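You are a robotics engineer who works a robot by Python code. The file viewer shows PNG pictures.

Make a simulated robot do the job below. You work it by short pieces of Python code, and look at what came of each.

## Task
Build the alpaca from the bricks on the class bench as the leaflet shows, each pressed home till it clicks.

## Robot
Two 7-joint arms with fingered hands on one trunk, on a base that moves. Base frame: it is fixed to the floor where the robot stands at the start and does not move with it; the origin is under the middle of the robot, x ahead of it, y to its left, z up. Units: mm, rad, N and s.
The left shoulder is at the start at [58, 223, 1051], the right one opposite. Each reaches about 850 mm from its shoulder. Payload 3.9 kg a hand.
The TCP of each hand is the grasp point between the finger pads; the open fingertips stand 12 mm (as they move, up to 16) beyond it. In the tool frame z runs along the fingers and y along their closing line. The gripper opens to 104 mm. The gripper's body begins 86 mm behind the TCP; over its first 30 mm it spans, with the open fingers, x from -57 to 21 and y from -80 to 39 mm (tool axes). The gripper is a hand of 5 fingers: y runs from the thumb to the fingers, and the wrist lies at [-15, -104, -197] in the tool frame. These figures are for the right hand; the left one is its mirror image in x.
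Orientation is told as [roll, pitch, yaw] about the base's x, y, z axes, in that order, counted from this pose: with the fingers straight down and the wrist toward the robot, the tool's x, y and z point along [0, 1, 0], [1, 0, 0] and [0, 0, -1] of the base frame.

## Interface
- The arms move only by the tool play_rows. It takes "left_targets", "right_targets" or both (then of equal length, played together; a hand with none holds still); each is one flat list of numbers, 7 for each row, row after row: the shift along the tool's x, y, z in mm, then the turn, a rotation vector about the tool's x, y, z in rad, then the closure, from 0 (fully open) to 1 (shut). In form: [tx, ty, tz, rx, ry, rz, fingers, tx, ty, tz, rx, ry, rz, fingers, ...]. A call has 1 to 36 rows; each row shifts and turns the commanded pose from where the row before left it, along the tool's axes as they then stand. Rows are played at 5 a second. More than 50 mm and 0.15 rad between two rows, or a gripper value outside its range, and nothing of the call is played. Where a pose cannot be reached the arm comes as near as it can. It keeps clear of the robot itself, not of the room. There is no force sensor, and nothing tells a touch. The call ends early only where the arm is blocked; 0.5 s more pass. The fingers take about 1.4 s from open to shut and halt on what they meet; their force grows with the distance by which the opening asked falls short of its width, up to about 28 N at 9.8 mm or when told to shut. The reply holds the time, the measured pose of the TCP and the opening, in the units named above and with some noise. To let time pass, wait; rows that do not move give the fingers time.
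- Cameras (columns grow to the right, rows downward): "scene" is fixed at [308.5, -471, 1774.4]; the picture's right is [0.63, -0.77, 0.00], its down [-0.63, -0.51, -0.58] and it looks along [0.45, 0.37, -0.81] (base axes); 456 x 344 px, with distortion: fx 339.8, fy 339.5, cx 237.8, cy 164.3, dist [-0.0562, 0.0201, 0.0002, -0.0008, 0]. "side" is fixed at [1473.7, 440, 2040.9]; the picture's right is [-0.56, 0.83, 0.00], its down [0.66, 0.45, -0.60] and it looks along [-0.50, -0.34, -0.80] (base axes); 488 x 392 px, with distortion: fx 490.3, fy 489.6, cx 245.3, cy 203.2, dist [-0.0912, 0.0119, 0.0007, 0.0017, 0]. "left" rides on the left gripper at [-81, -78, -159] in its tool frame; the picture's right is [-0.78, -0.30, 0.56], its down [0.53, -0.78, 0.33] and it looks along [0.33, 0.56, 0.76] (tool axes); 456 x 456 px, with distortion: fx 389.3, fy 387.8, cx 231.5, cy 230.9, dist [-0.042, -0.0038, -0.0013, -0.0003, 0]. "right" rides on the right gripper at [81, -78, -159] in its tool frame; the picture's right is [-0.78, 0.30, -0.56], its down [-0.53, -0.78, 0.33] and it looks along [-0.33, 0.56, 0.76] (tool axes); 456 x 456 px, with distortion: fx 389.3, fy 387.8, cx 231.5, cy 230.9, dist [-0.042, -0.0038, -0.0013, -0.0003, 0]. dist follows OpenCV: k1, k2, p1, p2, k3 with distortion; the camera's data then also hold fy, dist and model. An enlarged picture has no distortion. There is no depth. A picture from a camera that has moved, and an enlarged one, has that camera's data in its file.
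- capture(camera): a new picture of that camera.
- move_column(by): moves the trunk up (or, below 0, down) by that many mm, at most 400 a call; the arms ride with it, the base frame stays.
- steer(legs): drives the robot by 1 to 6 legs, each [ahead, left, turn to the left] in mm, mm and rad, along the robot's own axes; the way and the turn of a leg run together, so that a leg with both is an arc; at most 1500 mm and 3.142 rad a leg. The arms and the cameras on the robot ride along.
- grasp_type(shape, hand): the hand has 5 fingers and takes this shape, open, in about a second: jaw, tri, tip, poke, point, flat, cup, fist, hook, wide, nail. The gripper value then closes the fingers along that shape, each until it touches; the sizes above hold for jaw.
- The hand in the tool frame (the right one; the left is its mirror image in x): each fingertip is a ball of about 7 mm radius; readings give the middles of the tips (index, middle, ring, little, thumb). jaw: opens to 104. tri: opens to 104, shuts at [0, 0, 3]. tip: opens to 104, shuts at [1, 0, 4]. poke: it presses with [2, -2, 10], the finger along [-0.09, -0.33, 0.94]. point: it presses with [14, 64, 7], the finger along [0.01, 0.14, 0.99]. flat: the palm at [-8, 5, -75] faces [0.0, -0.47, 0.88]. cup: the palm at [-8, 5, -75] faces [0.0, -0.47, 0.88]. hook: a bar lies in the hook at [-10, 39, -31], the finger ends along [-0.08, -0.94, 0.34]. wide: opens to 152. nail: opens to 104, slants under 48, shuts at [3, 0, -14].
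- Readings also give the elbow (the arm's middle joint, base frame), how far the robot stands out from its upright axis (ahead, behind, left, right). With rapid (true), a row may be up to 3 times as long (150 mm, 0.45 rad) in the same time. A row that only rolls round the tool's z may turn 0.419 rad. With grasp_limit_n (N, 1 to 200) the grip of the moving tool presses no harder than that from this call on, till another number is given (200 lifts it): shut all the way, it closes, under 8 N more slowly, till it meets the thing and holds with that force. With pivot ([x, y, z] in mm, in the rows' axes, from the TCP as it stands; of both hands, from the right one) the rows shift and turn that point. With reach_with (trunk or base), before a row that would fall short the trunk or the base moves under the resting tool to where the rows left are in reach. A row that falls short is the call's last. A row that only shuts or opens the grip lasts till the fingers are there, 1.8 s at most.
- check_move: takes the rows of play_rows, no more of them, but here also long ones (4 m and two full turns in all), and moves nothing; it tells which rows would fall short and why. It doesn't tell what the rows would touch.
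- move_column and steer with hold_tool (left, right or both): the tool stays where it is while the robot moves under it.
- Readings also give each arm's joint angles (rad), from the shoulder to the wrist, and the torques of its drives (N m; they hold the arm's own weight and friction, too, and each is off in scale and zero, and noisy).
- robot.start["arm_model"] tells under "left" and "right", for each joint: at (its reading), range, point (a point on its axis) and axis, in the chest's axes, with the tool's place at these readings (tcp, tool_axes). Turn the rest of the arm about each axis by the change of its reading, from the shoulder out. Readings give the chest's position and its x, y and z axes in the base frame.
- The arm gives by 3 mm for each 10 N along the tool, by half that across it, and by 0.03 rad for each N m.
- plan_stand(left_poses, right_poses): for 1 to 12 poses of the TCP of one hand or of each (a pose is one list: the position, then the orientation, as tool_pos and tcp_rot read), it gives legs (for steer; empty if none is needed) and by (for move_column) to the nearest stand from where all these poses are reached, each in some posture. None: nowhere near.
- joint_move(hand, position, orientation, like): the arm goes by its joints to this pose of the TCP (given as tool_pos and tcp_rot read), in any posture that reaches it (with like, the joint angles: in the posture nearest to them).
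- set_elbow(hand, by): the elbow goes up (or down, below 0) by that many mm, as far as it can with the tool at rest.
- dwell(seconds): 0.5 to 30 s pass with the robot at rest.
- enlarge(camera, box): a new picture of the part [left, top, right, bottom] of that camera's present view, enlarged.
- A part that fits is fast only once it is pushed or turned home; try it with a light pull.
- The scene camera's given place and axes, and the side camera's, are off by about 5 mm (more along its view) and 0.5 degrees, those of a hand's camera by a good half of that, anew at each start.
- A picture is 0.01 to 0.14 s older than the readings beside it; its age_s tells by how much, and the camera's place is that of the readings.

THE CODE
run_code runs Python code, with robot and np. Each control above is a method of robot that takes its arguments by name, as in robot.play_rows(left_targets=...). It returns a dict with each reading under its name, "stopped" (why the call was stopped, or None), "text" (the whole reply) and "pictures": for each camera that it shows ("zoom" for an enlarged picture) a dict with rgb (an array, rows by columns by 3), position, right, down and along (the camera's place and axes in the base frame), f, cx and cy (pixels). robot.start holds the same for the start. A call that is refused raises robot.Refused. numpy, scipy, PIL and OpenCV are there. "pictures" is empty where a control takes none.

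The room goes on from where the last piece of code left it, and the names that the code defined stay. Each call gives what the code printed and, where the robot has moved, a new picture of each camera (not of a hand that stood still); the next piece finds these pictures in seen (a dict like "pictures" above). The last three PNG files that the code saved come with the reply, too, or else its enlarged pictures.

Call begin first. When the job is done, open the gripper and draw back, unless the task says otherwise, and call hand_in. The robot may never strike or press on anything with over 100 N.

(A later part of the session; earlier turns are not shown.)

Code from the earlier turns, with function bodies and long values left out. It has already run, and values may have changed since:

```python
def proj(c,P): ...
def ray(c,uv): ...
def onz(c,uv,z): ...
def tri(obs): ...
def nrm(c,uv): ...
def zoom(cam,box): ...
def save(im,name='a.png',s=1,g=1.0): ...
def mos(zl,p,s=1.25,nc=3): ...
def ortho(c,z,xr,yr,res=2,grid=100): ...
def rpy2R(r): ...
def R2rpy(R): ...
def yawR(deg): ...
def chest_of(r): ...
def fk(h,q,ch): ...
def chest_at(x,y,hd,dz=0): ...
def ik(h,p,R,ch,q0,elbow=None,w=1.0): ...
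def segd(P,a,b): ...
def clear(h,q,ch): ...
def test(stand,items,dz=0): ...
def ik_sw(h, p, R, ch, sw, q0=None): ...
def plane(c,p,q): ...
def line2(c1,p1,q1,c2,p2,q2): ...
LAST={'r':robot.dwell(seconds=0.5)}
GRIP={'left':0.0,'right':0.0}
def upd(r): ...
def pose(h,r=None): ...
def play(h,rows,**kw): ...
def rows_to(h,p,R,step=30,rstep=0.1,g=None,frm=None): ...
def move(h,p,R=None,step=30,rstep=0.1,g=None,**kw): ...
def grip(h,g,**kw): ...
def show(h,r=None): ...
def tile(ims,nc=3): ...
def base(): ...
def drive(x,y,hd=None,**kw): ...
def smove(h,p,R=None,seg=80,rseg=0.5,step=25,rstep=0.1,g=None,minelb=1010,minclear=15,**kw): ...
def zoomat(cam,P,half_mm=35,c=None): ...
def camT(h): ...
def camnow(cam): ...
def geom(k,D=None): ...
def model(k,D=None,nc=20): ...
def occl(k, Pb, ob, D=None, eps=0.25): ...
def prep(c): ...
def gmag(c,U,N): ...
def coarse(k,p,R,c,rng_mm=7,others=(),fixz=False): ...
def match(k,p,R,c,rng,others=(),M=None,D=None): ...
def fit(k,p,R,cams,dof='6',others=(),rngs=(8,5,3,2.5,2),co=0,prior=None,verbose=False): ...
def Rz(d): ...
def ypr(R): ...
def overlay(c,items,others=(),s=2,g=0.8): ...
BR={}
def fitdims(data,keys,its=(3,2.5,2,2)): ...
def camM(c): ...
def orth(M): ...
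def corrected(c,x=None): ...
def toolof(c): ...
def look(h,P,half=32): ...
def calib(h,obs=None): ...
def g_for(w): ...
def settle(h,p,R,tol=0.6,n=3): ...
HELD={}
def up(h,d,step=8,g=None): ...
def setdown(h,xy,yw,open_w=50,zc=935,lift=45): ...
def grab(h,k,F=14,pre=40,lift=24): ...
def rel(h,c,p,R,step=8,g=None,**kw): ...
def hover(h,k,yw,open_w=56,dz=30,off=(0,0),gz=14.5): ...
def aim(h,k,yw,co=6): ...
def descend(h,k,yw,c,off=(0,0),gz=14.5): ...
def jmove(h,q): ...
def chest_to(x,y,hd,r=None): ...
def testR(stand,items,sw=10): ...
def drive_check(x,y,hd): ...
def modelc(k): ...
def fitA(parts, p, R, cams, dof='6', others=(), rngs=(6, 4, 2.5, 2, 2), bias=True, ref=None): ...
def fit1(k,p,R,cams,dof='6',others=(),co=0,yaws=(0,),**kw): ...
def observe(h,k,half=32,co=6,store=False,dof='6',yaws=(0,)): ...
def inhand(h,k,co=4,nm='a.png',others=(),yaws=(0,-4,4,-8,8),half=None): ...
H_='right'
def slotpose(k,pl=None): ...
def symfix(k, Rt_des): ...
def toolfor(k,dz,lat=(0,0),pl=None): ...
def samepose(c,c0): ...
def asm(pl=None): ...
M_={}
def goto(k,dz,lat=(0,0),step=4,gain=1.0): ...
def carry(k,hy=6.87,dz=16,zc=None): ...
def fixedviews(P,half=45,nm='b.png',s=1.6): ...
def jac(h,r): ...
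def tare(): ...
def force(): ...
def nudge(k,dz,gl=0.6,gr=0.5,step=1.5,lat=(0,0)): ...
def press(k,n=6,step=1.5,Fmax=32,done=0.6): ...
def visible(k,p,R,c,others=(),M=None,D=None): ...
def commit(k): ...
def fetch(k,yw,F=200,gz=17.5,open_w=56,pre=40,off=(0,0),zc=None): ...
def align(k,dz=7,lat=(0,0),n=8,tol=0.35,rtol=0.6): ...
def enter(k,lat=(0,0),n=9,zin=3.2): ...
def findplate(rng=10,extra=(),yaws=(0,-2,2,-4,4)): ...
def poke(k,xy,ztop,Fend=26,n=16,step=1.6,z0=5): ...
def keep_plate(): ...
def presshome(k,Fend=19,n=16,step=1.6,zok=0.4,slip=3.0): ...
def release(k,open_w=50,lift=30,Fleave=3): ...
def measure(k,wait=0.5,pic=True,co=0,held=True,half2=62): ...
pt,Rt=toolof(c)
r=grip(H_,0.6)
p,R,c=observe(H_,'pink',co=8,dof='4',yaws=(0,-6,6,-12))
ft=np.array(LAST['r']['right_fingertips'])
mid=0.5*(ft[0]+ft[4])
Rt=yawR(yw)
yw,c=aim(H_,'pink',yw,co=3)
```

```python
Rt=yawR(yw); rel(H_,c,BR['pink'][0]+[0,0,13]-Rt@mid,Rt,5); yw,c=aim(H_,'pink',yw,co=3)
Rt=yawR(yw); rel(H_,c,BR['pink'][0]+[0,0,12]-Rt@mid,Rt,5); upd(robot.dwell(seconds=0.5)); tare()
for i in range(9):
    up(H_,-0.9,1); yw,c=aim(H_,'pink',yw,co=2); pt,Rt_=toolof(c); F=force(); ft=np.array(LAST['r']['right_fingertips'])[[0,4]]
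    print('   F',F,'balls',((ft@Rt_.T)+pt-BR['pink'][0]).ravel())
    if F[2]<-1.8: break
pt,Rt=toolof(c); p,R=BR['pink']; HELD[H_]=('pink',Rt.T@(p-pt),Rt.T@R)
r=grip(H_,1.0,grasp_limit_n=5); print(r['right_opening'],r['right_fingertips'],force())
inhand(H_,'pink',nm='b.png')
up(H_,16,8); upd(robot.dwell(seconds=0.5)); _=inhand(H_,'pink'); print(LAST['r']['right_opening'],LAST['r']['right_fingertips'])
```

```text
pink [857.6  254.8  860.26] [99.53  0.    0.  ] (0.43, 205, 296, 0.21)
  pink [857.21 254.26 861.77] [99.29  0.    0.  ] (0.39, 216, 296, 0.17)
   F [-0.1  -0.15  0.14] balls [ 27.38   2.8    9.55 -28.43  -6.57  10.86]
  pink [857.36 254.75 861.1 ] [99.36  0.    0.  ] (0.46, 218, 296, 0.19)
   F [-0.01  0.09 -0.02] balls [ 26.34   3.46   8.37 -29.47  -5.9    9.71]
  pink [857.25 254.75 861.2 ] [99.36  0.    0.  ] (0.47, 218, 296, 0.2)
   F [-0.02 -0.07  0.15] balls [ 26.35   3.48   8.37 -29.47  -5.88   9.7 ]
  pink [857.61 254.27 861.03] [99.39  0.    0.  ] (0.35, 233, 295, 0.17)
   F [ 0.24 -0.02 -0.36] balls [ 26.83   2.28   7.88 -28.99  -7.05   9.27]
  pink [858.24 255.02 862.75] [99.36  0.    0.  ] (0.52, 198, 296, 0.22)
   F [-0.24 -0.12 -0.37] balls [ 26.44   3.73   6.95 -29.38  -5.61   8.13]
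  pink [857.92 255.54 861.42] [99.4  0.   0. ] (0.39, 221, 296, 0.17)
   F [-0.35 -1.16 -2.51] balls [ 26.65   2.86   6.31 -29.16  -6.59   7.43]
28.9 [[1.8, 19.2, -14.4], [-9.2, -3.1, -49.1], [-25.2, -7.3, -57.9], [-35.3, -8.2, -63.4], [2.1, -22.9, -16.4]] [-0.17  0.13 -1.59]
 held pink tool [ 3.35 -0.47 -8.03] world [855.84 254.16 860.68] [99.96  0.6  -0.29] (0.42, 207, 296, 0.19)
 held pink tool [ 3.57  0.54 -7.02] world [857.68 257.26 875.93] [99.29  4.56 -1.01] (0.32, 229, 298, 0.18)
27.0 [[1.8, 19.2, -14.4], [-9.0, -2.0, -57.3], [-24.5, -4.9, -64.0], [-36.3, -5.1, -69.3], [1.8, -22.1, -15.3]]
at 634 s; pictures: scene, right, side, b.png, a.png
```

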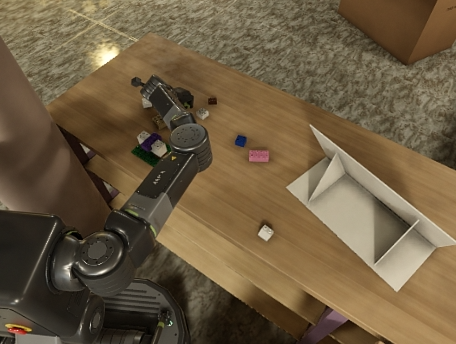

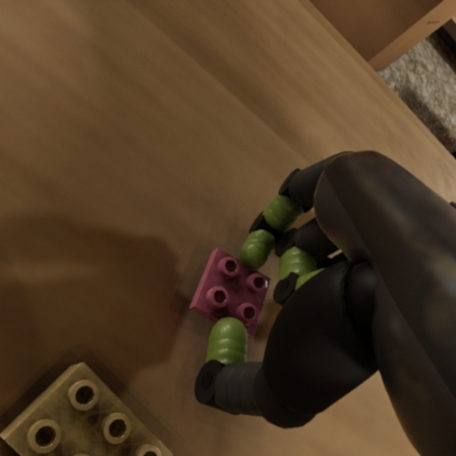

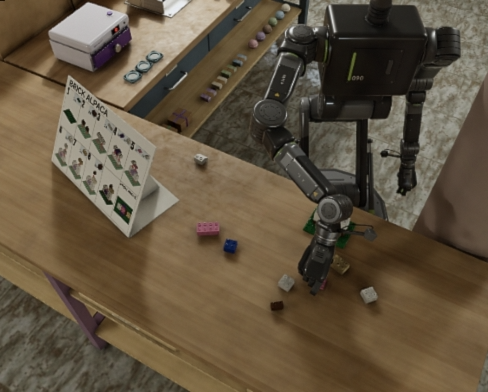

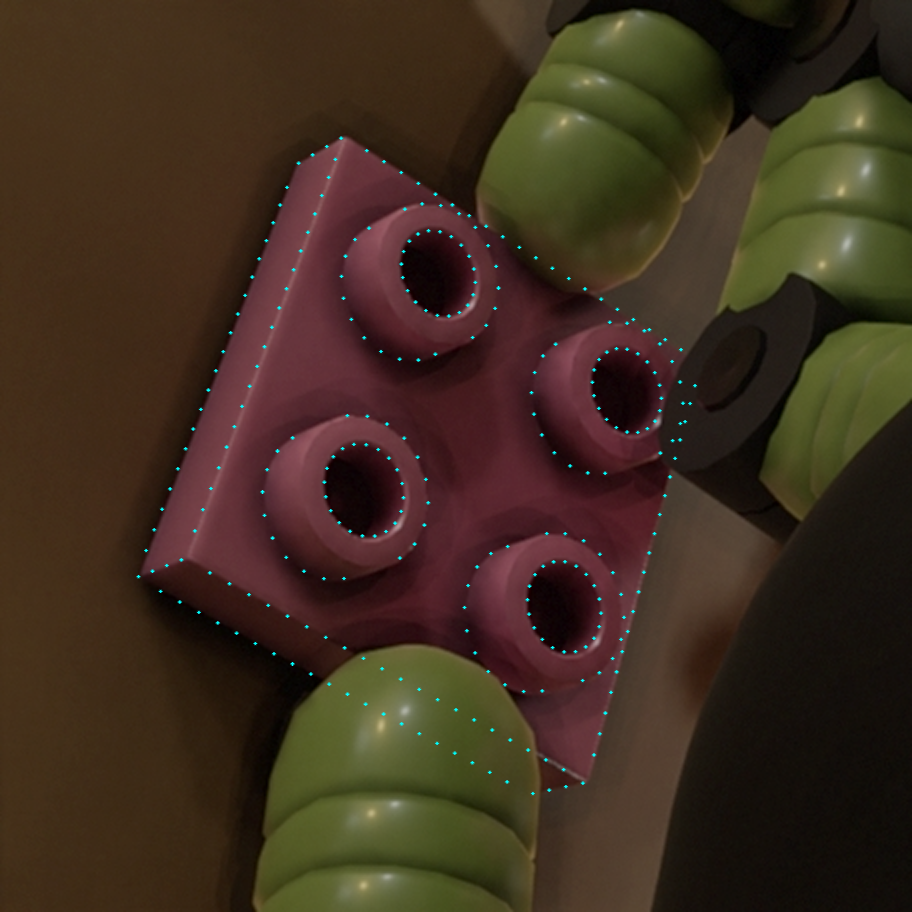

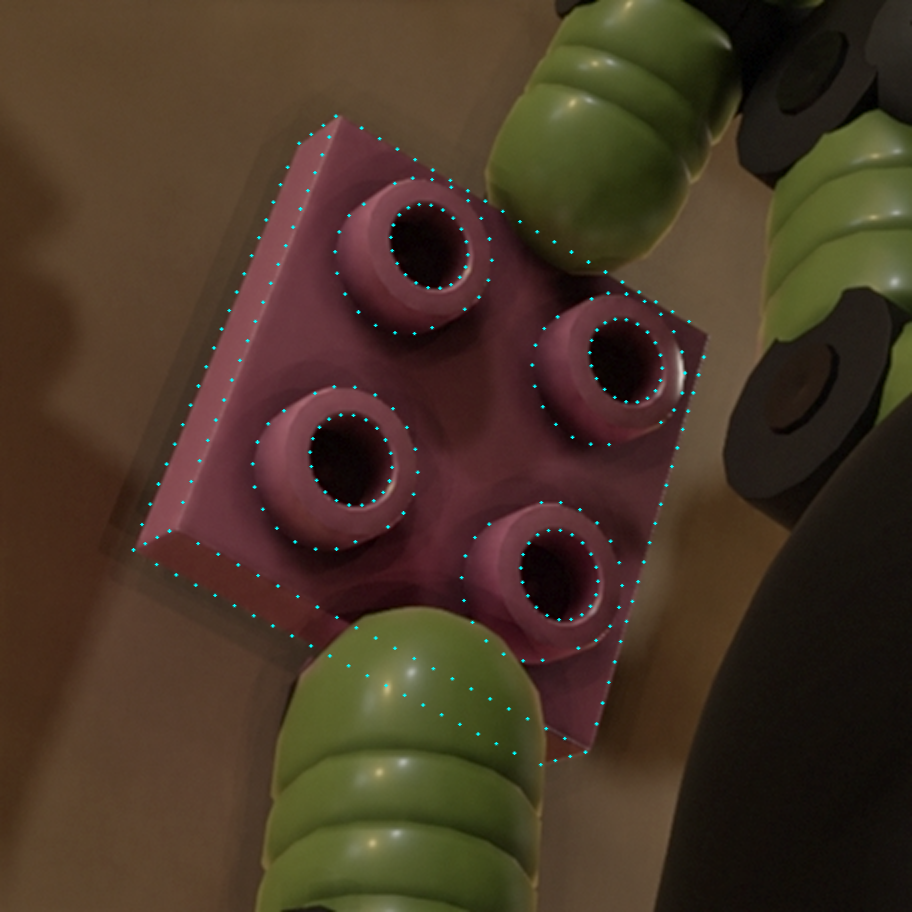

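```python
upd(robot.dwell(seconds=2)); inhand(H_,'pink',nm=None)
up(H_,16,8); upd(robot.dwell(seconds=0.5)); inhand(H_,'pink',nm=None)
if LAST['r']['right_opening']>20:
    symfix('pink',yawR(4)); p,R=toolfor('pink',22); up(H_,p[2]+4-pose(H_)[0][2],10); inhand(H_,'pink',nm=None)
    p,R=toolfor('pink',22); smove(H_,p+[0,0,3],R,step=14,seg=300); measure('pink',co=3); show(H_)
```

```text
held pink tool [ 3.54  0.61 -6.9 ] world [857.75 257.23 875.71] [99.32  4.47 -1.14] (0.29, 227, 298, 0.18)
 held pink tool [ 3.5   0.61 -6.85] world [857.74 256.51 891.73] [99.34  4.94 -0.97] (0.28, 216, 298, 0.18)
 held pink tool [ 3.4   0.57 -6.76] world [856.89 257.26 953.12] [99.34  5.72 -1.03] (0.3, 221, 297, 0.18)
pink off [-1.24 -1.79 22.17] rot [-3.11  3.04  1.17] | inhand [ 2.98  0.38 -5.87] | plate [676.03 192.62 862.8 ] [93.91 -0.03  0.33] (0.21, 224, 297, 0.17) (0.29, 1690, 2623, 0.05)
right pos [677.2, 189.0, 941.7] rot [5.56 0.97 4.18] open 26.7 elbow [654.0, -145.9, 1159.5] q [ 1.68  0.69 -1.66  1.96  0.96 -1.58  1.86] clear [196, 164] t 642.8
at 643 s; pictures: scene, right, side, a.png
```

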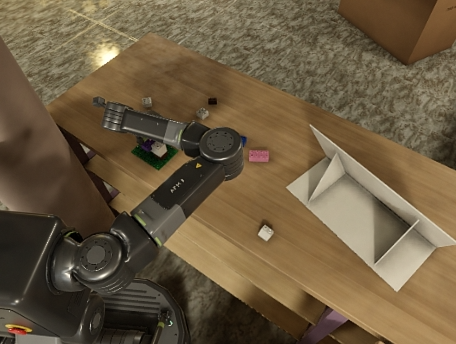

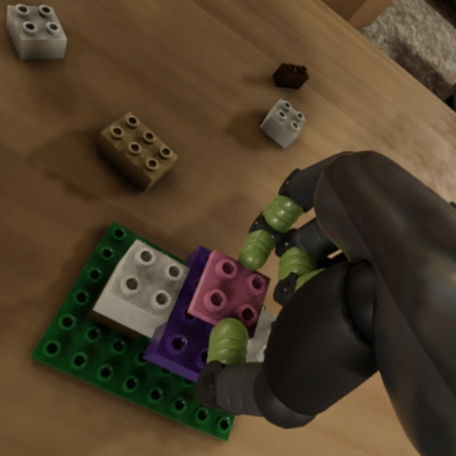

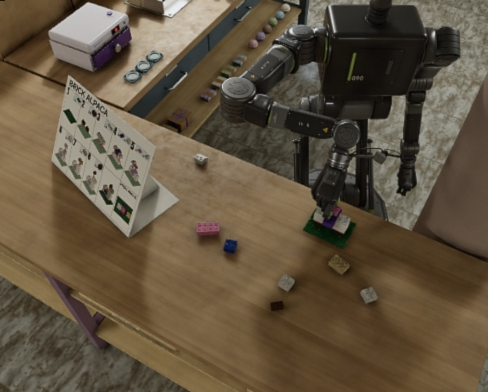

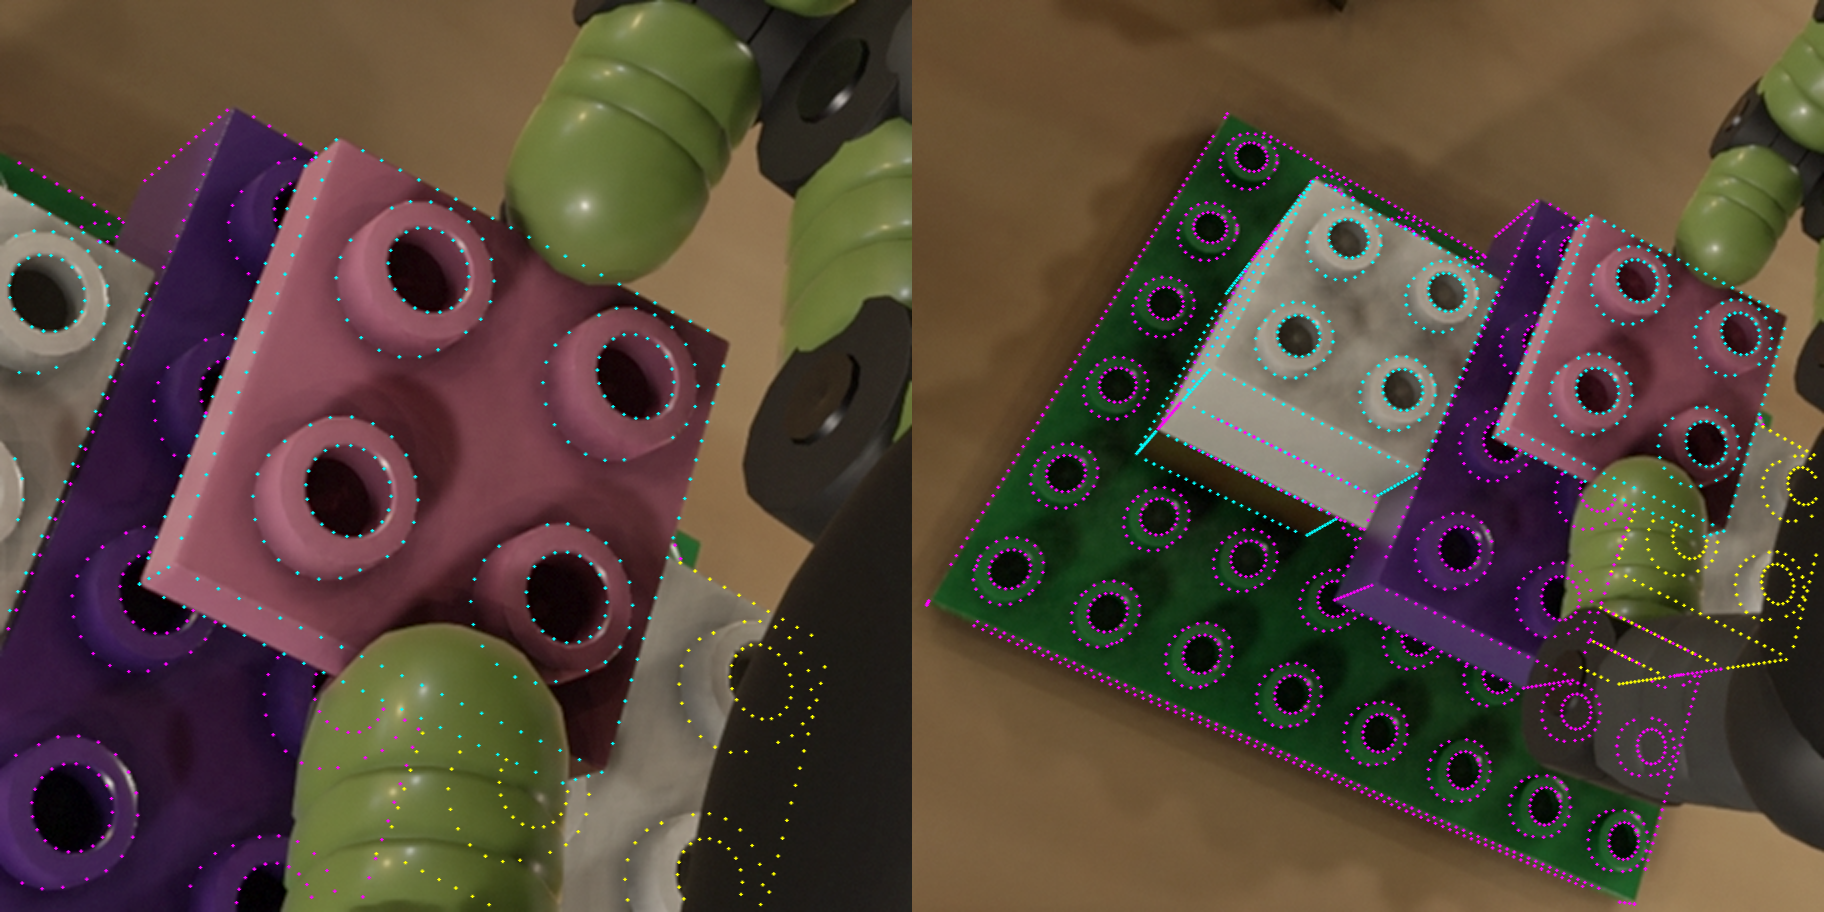

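```python
lat=(-0.45,-0.4)
nudge('pink',7.5-M_['d'][2],1,0.8,step=6,lat=lat); measure('pink',pic=False); tare()
for i in range(7):
    d=M_['d']; e=np.hypot(d[0]-lat[0],d[1]-lat[1]); bad=e>0.8 or abs(M_['rv'][2])>1.6
    nudge('pink',(0 if d[2]<6 else 5.6-d[2]) if bad else -1.3,0.7,0.5,lat=lat); d,rv=measure('pink',pic=False); F=force(); print('   F',F,LAST['r']['right_opening'])
    if d[2]<3.3 or F[2]<-2 or LAST['r']['right_opening']<20: break
measure('pink',wait=0)
```

```text
pink off [-0.   -1.28  7.13] rot [-0.64  0.57  0.26] | inhand [ 2.94  0.37 -5.84] | plate [676.09 193.51 862.93] [94.04 -0.11  0.26] (0.25, 216, 298, 0.17) (0.32, 1655, 2822, 0.05)
pink off [0.08 0.18 5.96] rot [0.01 0.64 0.21] | inhand [ 2.86  0.41 -5.77] | plate [674.69 191.82 862.54] [93.99 -0.01  0.34] (0.27, 228, 298, 0.17) (0.34, 1675, 2864, 0.05)
   F [ 0.14  0.13 -0.04] 26.7
pink off [-0.7  -0.53  4.01] rot [-0.21  0.33 -0.1 ] | inhand [ 2.85  0.4  -5.79] | plate [676.54 192.59 861.37] [94.07 -0.01  0.36] (0.26, 225, 298, 0.17) (0.35, 1618, 2843, 0.05)
   F [0.03 0.07 0.04] 26.7
pink off [-0.44 -0.43  2.71] rot [-0.43  0.54  0.08] | inhand [ 2.74  0.47 -5.73] | plate [676.2  193.43 861.03] [94.01 -0.06  0.35] (0.29, 226, 298, 0.18) (0.35, 1665, 2854, 0.05)
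   F [-0.39  0.27 -0.5 ] 26.7
pink off [-0.45 -0.47  2.64] rot [-0.47  0.57  0.09] | inhand [ 2.7   0.51 -5.66] | plate [676.19 193.43 861.02] [94.01 -0.06  0.36] (0.28, 223, 298, 0.18) (0.36, 1650, 2846, 0.05)
at 648 s; pictures: scene, right, side, a.png
```

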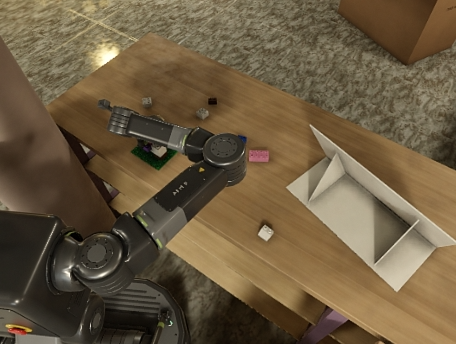

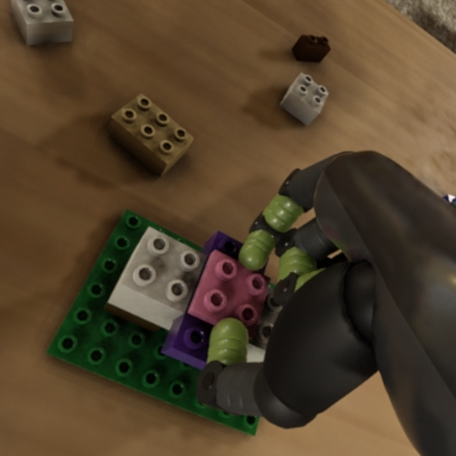

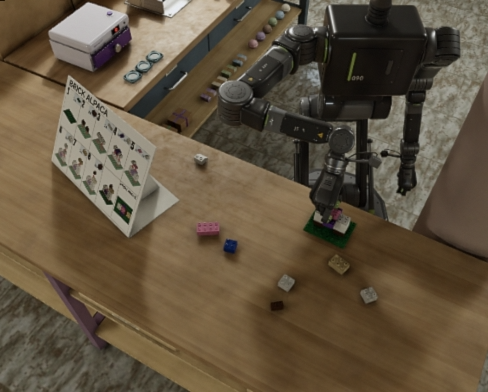

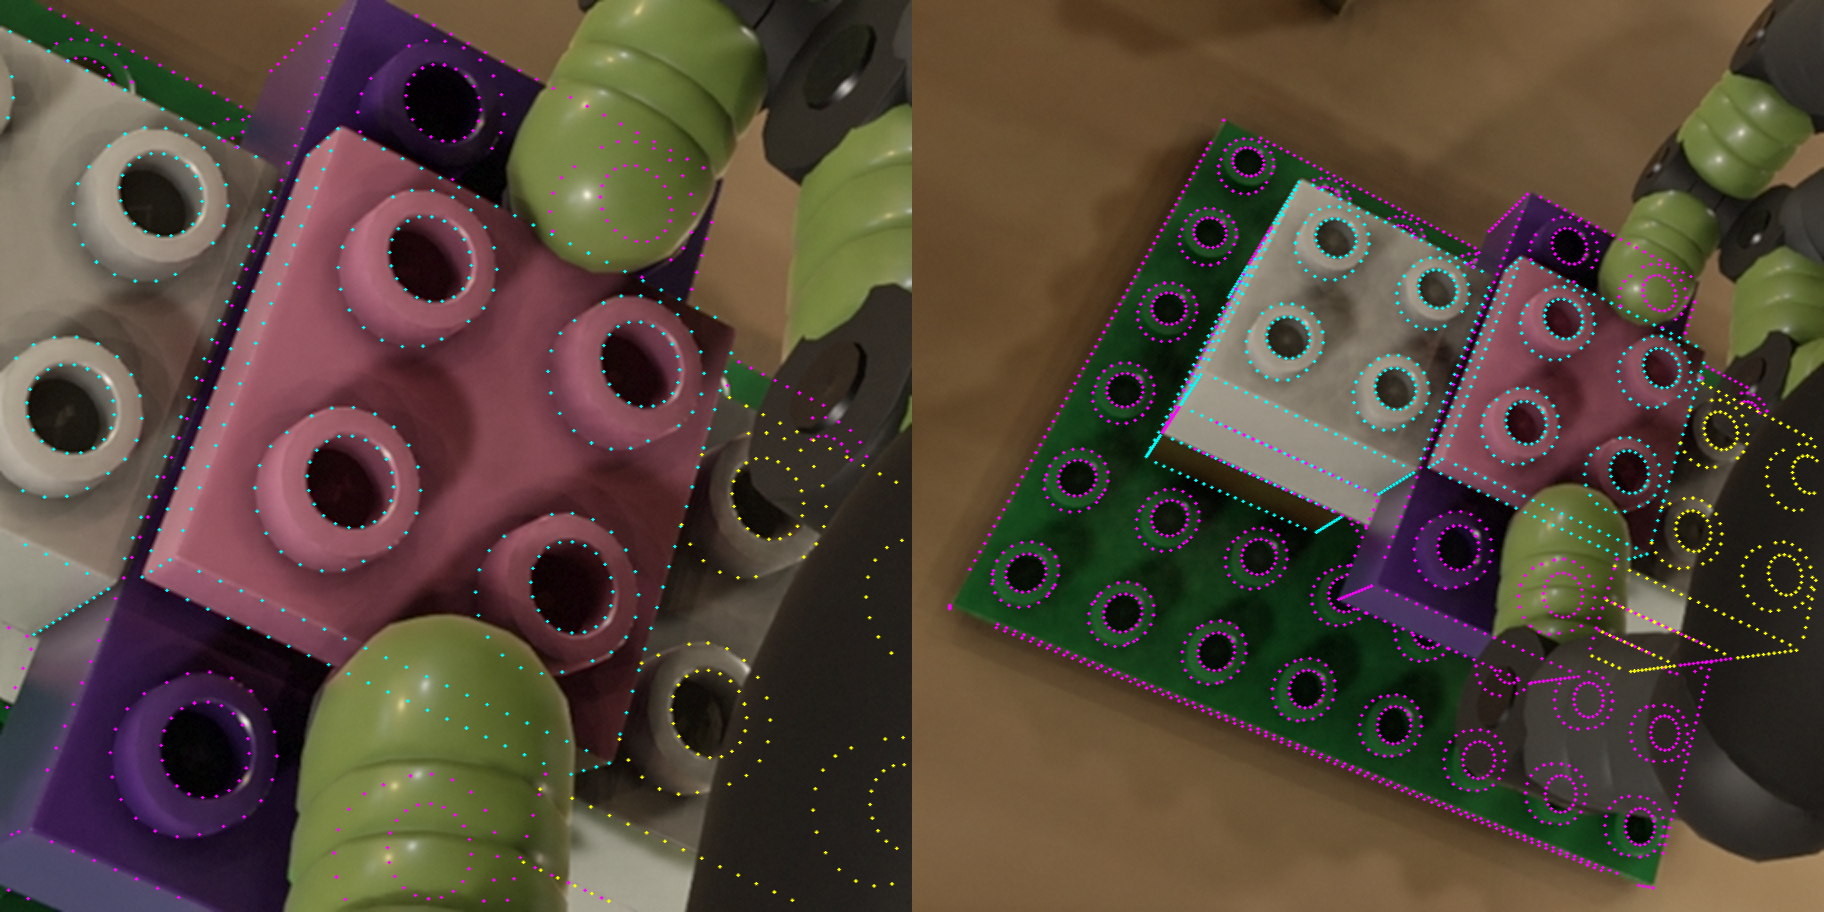

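```python
keep_plate(); BR['pink']=M_['b']
grip(H_,0.62); print(LAST['r']['right_opening'],force()); up(H_,8,4); up(H_,44,11)
measure('pink',held=False,co=3); keep_plate()
```

```text
41.5 [ 0.06  0.04 -0.51]
pink off [-0.3  -0.32  2.8 ] rot [-0.71  0.05  0.09] | inhand [-5.24  3.74 45.35] | plate [674.87 192.69 861.42] [94.01 -0.04  0.36] (0.21, 254, 297, 0.2) (0.31, 2055, 3028, 0.04)
at 653 s; pictures: scene, right, side, a.png
```

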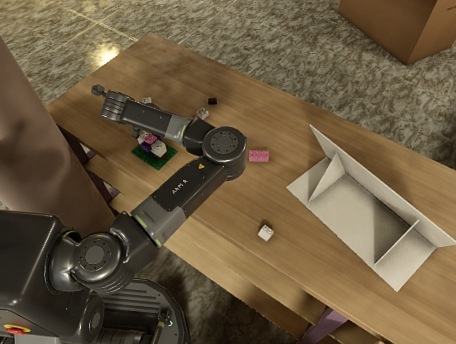

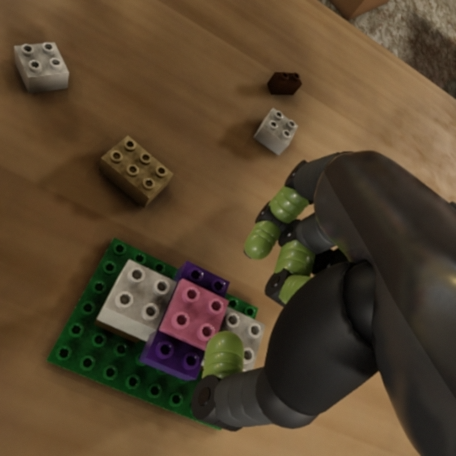

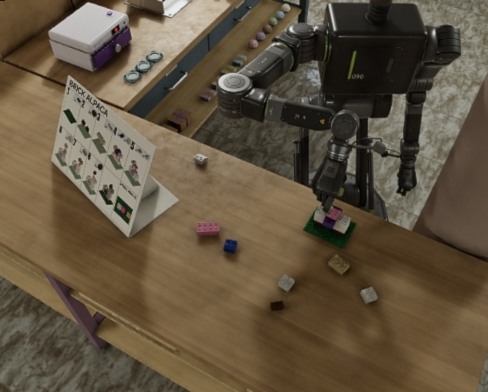

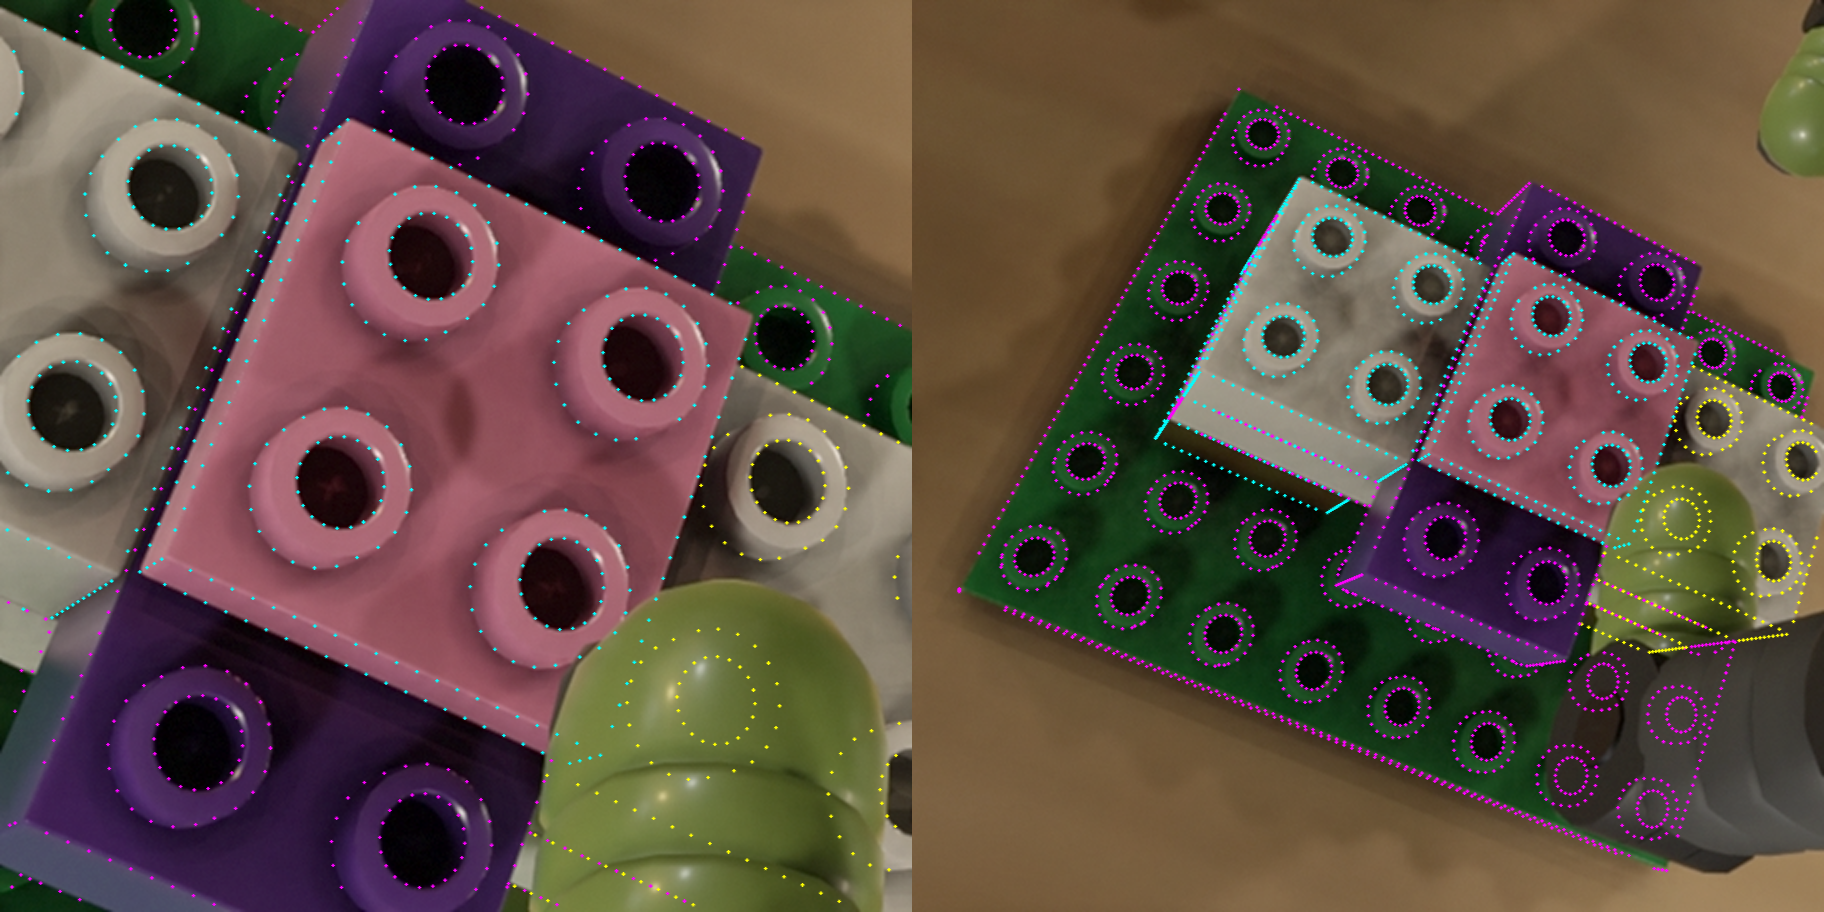

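```python
def poke(k,xy,ztop,Fend=22,n=16,step=1.6,z0=5.5,pkt=(2.2,0.3,2.8)):
    for it in range(5):
        measure(k,held=False,pic=False,co=2); keep_plate()
        ball=np.array(pkt); pt,Rt=M_['tool']; pp,Rp=M_['pl']
        want=np.array([xy[0],xy[1],ztop+7+(z0+7 if it==0 else z0)]); have=Rp.T@(pt+Rt@ball-pp); print('   ball',have,LAST['r'][H_+'_fingertips'][0])
        if it>1 and np.linalg.norm((want-have)[:2])<0.7: break
        R=yawR(ypr(Rp)[0]-90) if it==0 else Rt
        play(H_,rows_to(H_,pp+Rp@want-R@ball,R,8,frm=(pt,Rt)))
    upd(robot.dwell(seconds=0.5)); tare(); tot=0
    for i in range(n):
        up(H_,-step,step+.1); tot+=step; d,rv=measure(k,held=False,pic=False); F=force(); ball=np.array(LAST['r'][H_+'_fingertips'][0])
        pt,Rt=M_['tool']; pp,Rp=M_['pl']; print('   tot %.1f'%tot,'F',F,'in plate',Rp.T@(pt+Rt@ball-pp))
        if -F[2]>Fend or abs(rv[:2]).max()>8 or np.linalg.norm(ball-[2,0,3])>12: break
    keep_plate(); it=[(k,*M_['b'])]+asm(M_['pl']);save(tile([overlay(M_['c1'],it),overlay(M_['c2'],it)],2),'b.png')
    return tot
r=upd(robot.grasp_type(shape='poke',hand=H_)); GRIP[H_]=0.0; grip(H_,0.0,grasp_limit_n=200); upd(robot.dwell(seconds=1))
tot=poke('pink',(0,0),64+6.4+3.2)
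```

```text
pink off [-0.23 -0.24  3.09] rot [-0.77  0.15  0.11] | inhand [-5.14  3.6  45.16] | plate [674.94 192.66 861.44] [94.02 -0.09  0.34] (0.22, 233, 296, 0.22) (0.32, 1973, 3061, 0.05)
   ball [  0.57   0.35 110.2 ] [3.2, 1.5, 2.3]
pink off [-0.43 -0.43  2.89] rot [-0.93  0.23  0.08] | inhand [ 2.76 -0.55 29.05] | plate [674.61 194.66 861.09] [93.96 -0.08  0.31] (0.31, 215, 296, 0.21) (0.28, 1988, 2934, 0.04)
   ball [-1.02 -1.09 93.14] [3.2, 1.5, 2.3]
pink off [-0.21 -0.23  3.41] rot [-0.93  0.3   0.07] | inhand [ 1.75  0.13 20.96] | plate [675.67 194.13 861.97] [93.9  -0.1   0.31] (0.31, 183, 296, 0.25) (0.3, 1932, 2872, 0.05)
   ball [ 0.21 -0.27 85.57] [3.2, 1.5, 2.3]
pink off [-0.39 -0.37  3.13] rot [-0.9   0.53  0.16] | inhand [ 1.66  0.13 20.14] | plate [675.   193.42 861.44] [93.87 -0.15  0.32] (0.33, 187, 296, 0.25) (0.29, 1949, 2872, 0.04)
   tot 1.6 F [ 0.08  0.06 -0.27] in plate [ 1.13 -1.61 84.98]
pink off [-0.39 -0.38  3.12] rot [-0.91  0.58  0.18] | inhand [ 1.55  0.15 19.  ] | plate [676.1 193.2 862.5] [93.99 -0.11  0.29] (0.33, 175, 296, 0.26) (0.3, 1910, 2876, 0.05)
   tot 3.2 F [-0.1   0.05 -0.01] in plate [ 1.23 -1.61 83.83]
pink off [-0.39 -0.36  3.14] rot [-0.94  0.54  0.2 ] | inhand [ 1.51  0.17 17.94] | plate [675.55 193.76 861.49] [93.96 -0.09  0.34] (0.37, 180, 296, 0.27) (0.29, 1907, 2864, 0.05)
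   tot 4.8 F [ 0.06  0.15 -0.36] in plate [ 1.28 -1.57 82.79]
pink off [-0.4  -0.36  3.06] rot [-0.31  1.03  0.29] | inhand [ 1.08  0.48 16.04] | plate [675.17 193.45 861.57] [94.01 -0.09  0.25] (0.3, 177, 296, 0.28) (0.29, 1903, 2876, 0.04)
   tot 6.4 F [ 0.26 -0.13 -0.37] in plate [ 0.1  0.5 79.5]
pink off [-0.46 -0.4   2.91] rot [0.08 1.55 0.25] | inhand [ 0.96  0.41 15.77] | plate [675.12 193.48 861.62] [94.01 -0.08  0.26] (0.33, 169, 297, 0.29) (0.3, 1906, 2878, 0.05)
   tot 8.0 F [-0.32  0.17 -2.79] in plate [ 0.15  0.41 79.08]
pink off [-0.47 -0.4   2.67] rot [0.18 1.79 0.25] | inhand [ 1.23  0.34 14.97] | plate [674.05 193.79 861.64] [94.01 -0.17  0.28] (0.37, 181, 297, 0.28) (0.31, 1913, 2866, 0.05)
   tot 9.6 F [-1.85 -0.34 -4.6 ] in plate [-0.04  1.16 78.43]
pink off [0.42 0.1  4.26] rot [ 1.79  2.49 -0.16] | inhand [ 1.77 -0.21 12.69] | plate [675.39 192.43 862.12] [94.05 -0.09  0.34] (0.53, 112, 298, 0.31) (0.31, 1896, 2874, 0.04)
   tot 11.2 F [-0.33 -0.62 -6.78] in plate [ 0.91 -1.43 77.86]
pink off [-0.48 -0.39  1.86] rot [ 4.8   1.93 -0.16] | inhand [ 0.84  0.44 15.  ] | plate [675.45 192.37 862.09] [94.04 -0.08  0.34] (0.55, 133, 299, 0.33) (0.28, 1895, 2880, 0.05)
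   tot 12.8 F [ -1.     0.15 -10.09] in plate [ 0.9  -1.23 77.78]
pink off [-0.51 -0.34  1.18] rot [5.93 1.35 0.35] | inhand [ 0.95 -0.48 15.16] | plate [675.66 193.74 861.4 ] [94.01 -0.09  0.43] (0.38, 171, 299, 0.27) (0.31, 1884, 2878, 0.05)
   tot 14.4 F [ -1.07   2.13 -13.7 ] in plate [ 0.76 -0.58 77.15]
pink off [0.63 0.57 1.85] rot [ 6.34  0.07 -0.13] | inhand [ 2.13 -0.57 13.02] | plate [673.91 192.91 862.01] [93.88 -0.14  0.38] (0.45, 95, 294, 0.39) (0.31, 1901, 2872, 0.04)
   tot 16.0 F [ -0.01   1.28 -12.08] in plate [ 0.73  1.4  75.67]
pink off [-0.37  0.12 -0.42] rot [ 4.63 -0.26  0.52] | inhand [ 1.09 -0.4  14.96] | plate [673.8  193.03 862.18] [93.89 -0.14  0.39] (0.57, 116, 298, 0.31) (0.31, 1890, 2922, 0.04)
   tot 17.6 F [  0.68   2.89 -15.86] in plate [ 0.75  1.17 75.34]
pink off [-0.7  -0.7  -1.73] rot [ 1.66 -0.25  0.45] | inhand [ 0.62  0.97 16.5 ] | plate [675.42 194.17 862.01] [93.94 -0.11  0.36] (0.43, 131, 280, 0.27) (0.31, 1883, 2886, 0.05)
   tot 19.2 F [  2.41   3.8  -18.37] in plate [-0.43 -0.25 75.77]
pink off [-0.45 -0.47 -0.63] rot [-0.71  1.09  0.33] | inhand [ 0.81  1.   15.44] | plate [675.56 194.1  861.95] [93.94 -0.09  0.34] (0.4, 172, 296, 0.28) (0.3, 1875, 2852, 0.05)
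   tot 20.8 F [  2.23   4.56 -21.51] in plate [-0.38  0.03 75.8 ]
pink off [-0.39 -0.39 -0.49] rot [-0.72  1.07  0.29] | inhand [ 0.9   0.65 15.19] | plate [675.81 194.05 862.52] [94.02 -0.17  0.45] (0.37, 176, 296, 0.27) (0.31, 1872, 2852, 0.05)
   tot 22.4 F [  2.81   4.26 -24.69] in plate [-0.43 -0.23 75.71]
at 674 s; pictures: scene, right, side, b.png
```

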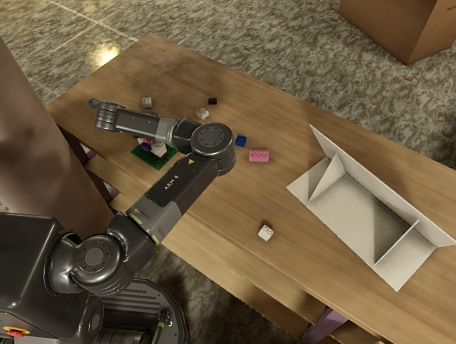

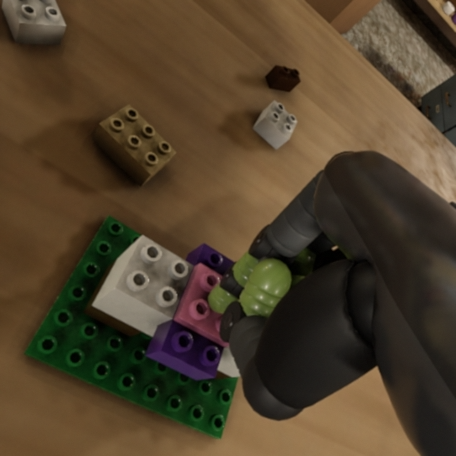

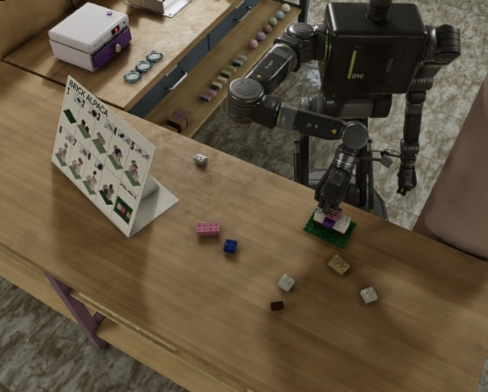

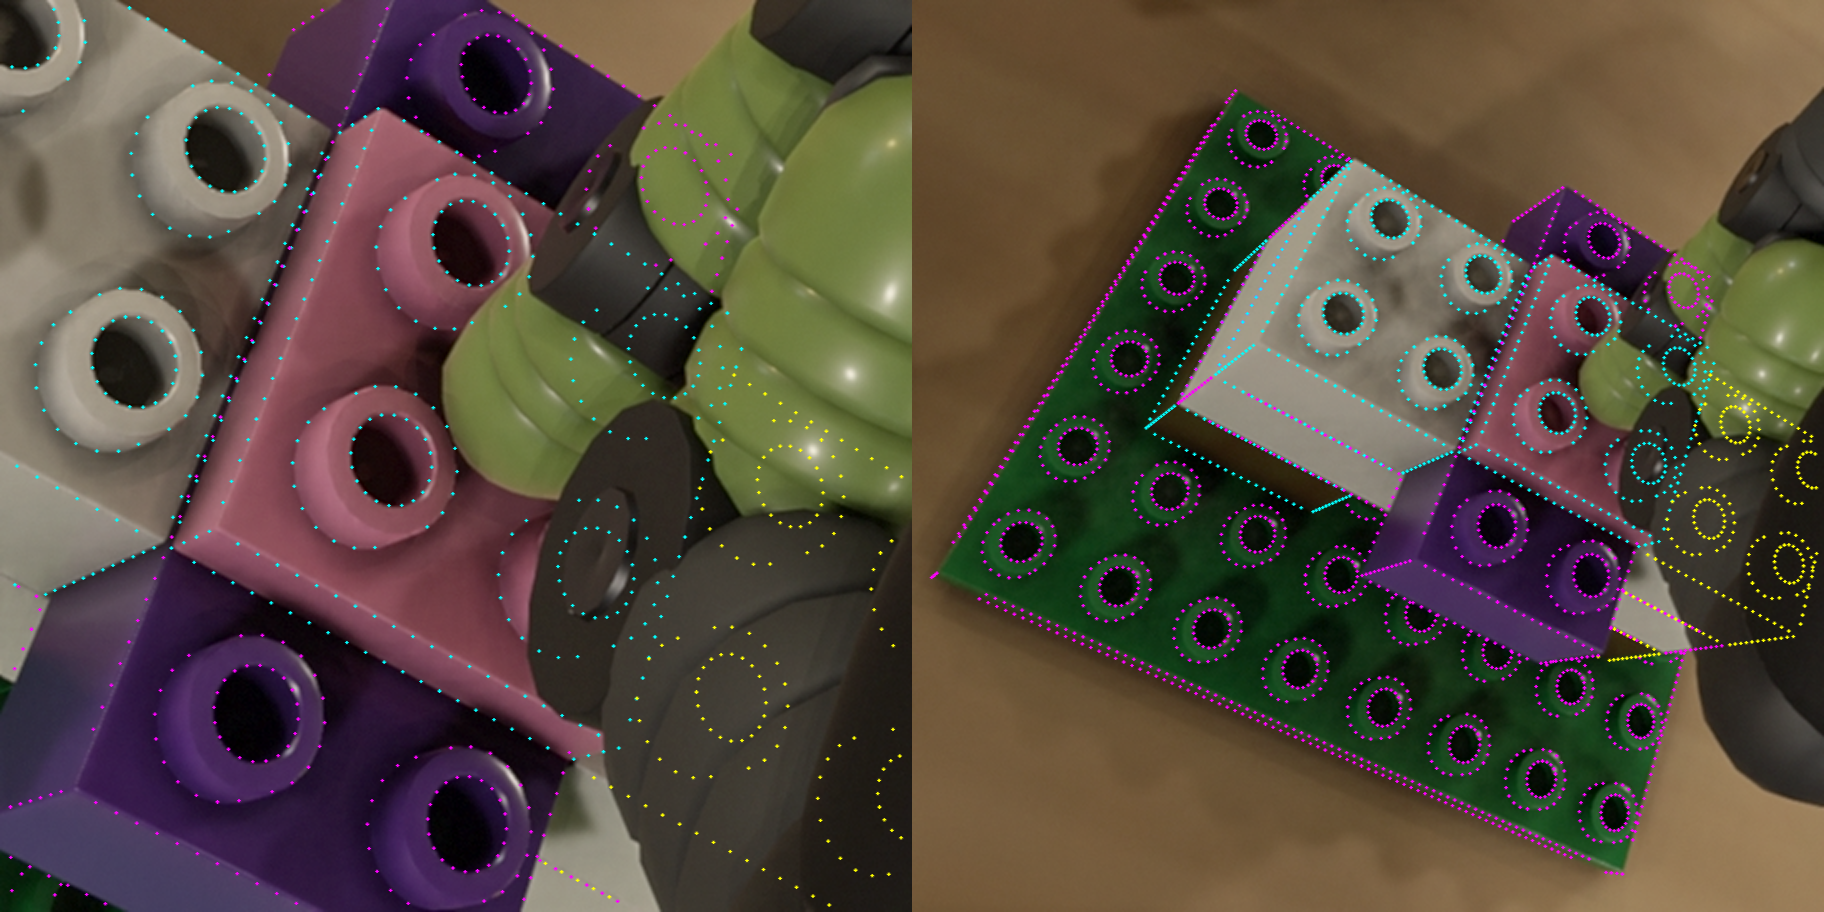

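```python
up(H_,16,2); up(H_,26,7); BR['pink']=slotpose('pink'); measure('pink',held=False,co=2,pic=False); keep_plate()
p,R=pose(H_); move(H_,p+[0,-25,0],R); BR['pink']=slotpose('pink'); measure('pink',held=False,co=2); keep_plate()
cs=fixedviews(BR['plate'][0]+[0,0,50],60)
```

```text
pink off [-0.39  7.28 -0.98] rot [-0.25  0.55  0.35] | inhand [-0.41  0.2  44.68] | plate [682.64 192.99 863.25] [94.33 -0.15 -0.49] (0.49, 98, 281, 0.43) (0.61, 1029, 2990, 0.09)
pink off [-0.39 -0.56 -0.9 ] rot [-0.75  0.76  0.17] | inhand [25.02 13.77 44.85] | plate [685.59 191.28 861.62] [94.16 -0.01  0.28] (0.32, 249, 291, 0.21) (0.31, 2214, 2910, 0.04)
at 679 s; pictures: scene, right, side, a.png, b.png
```

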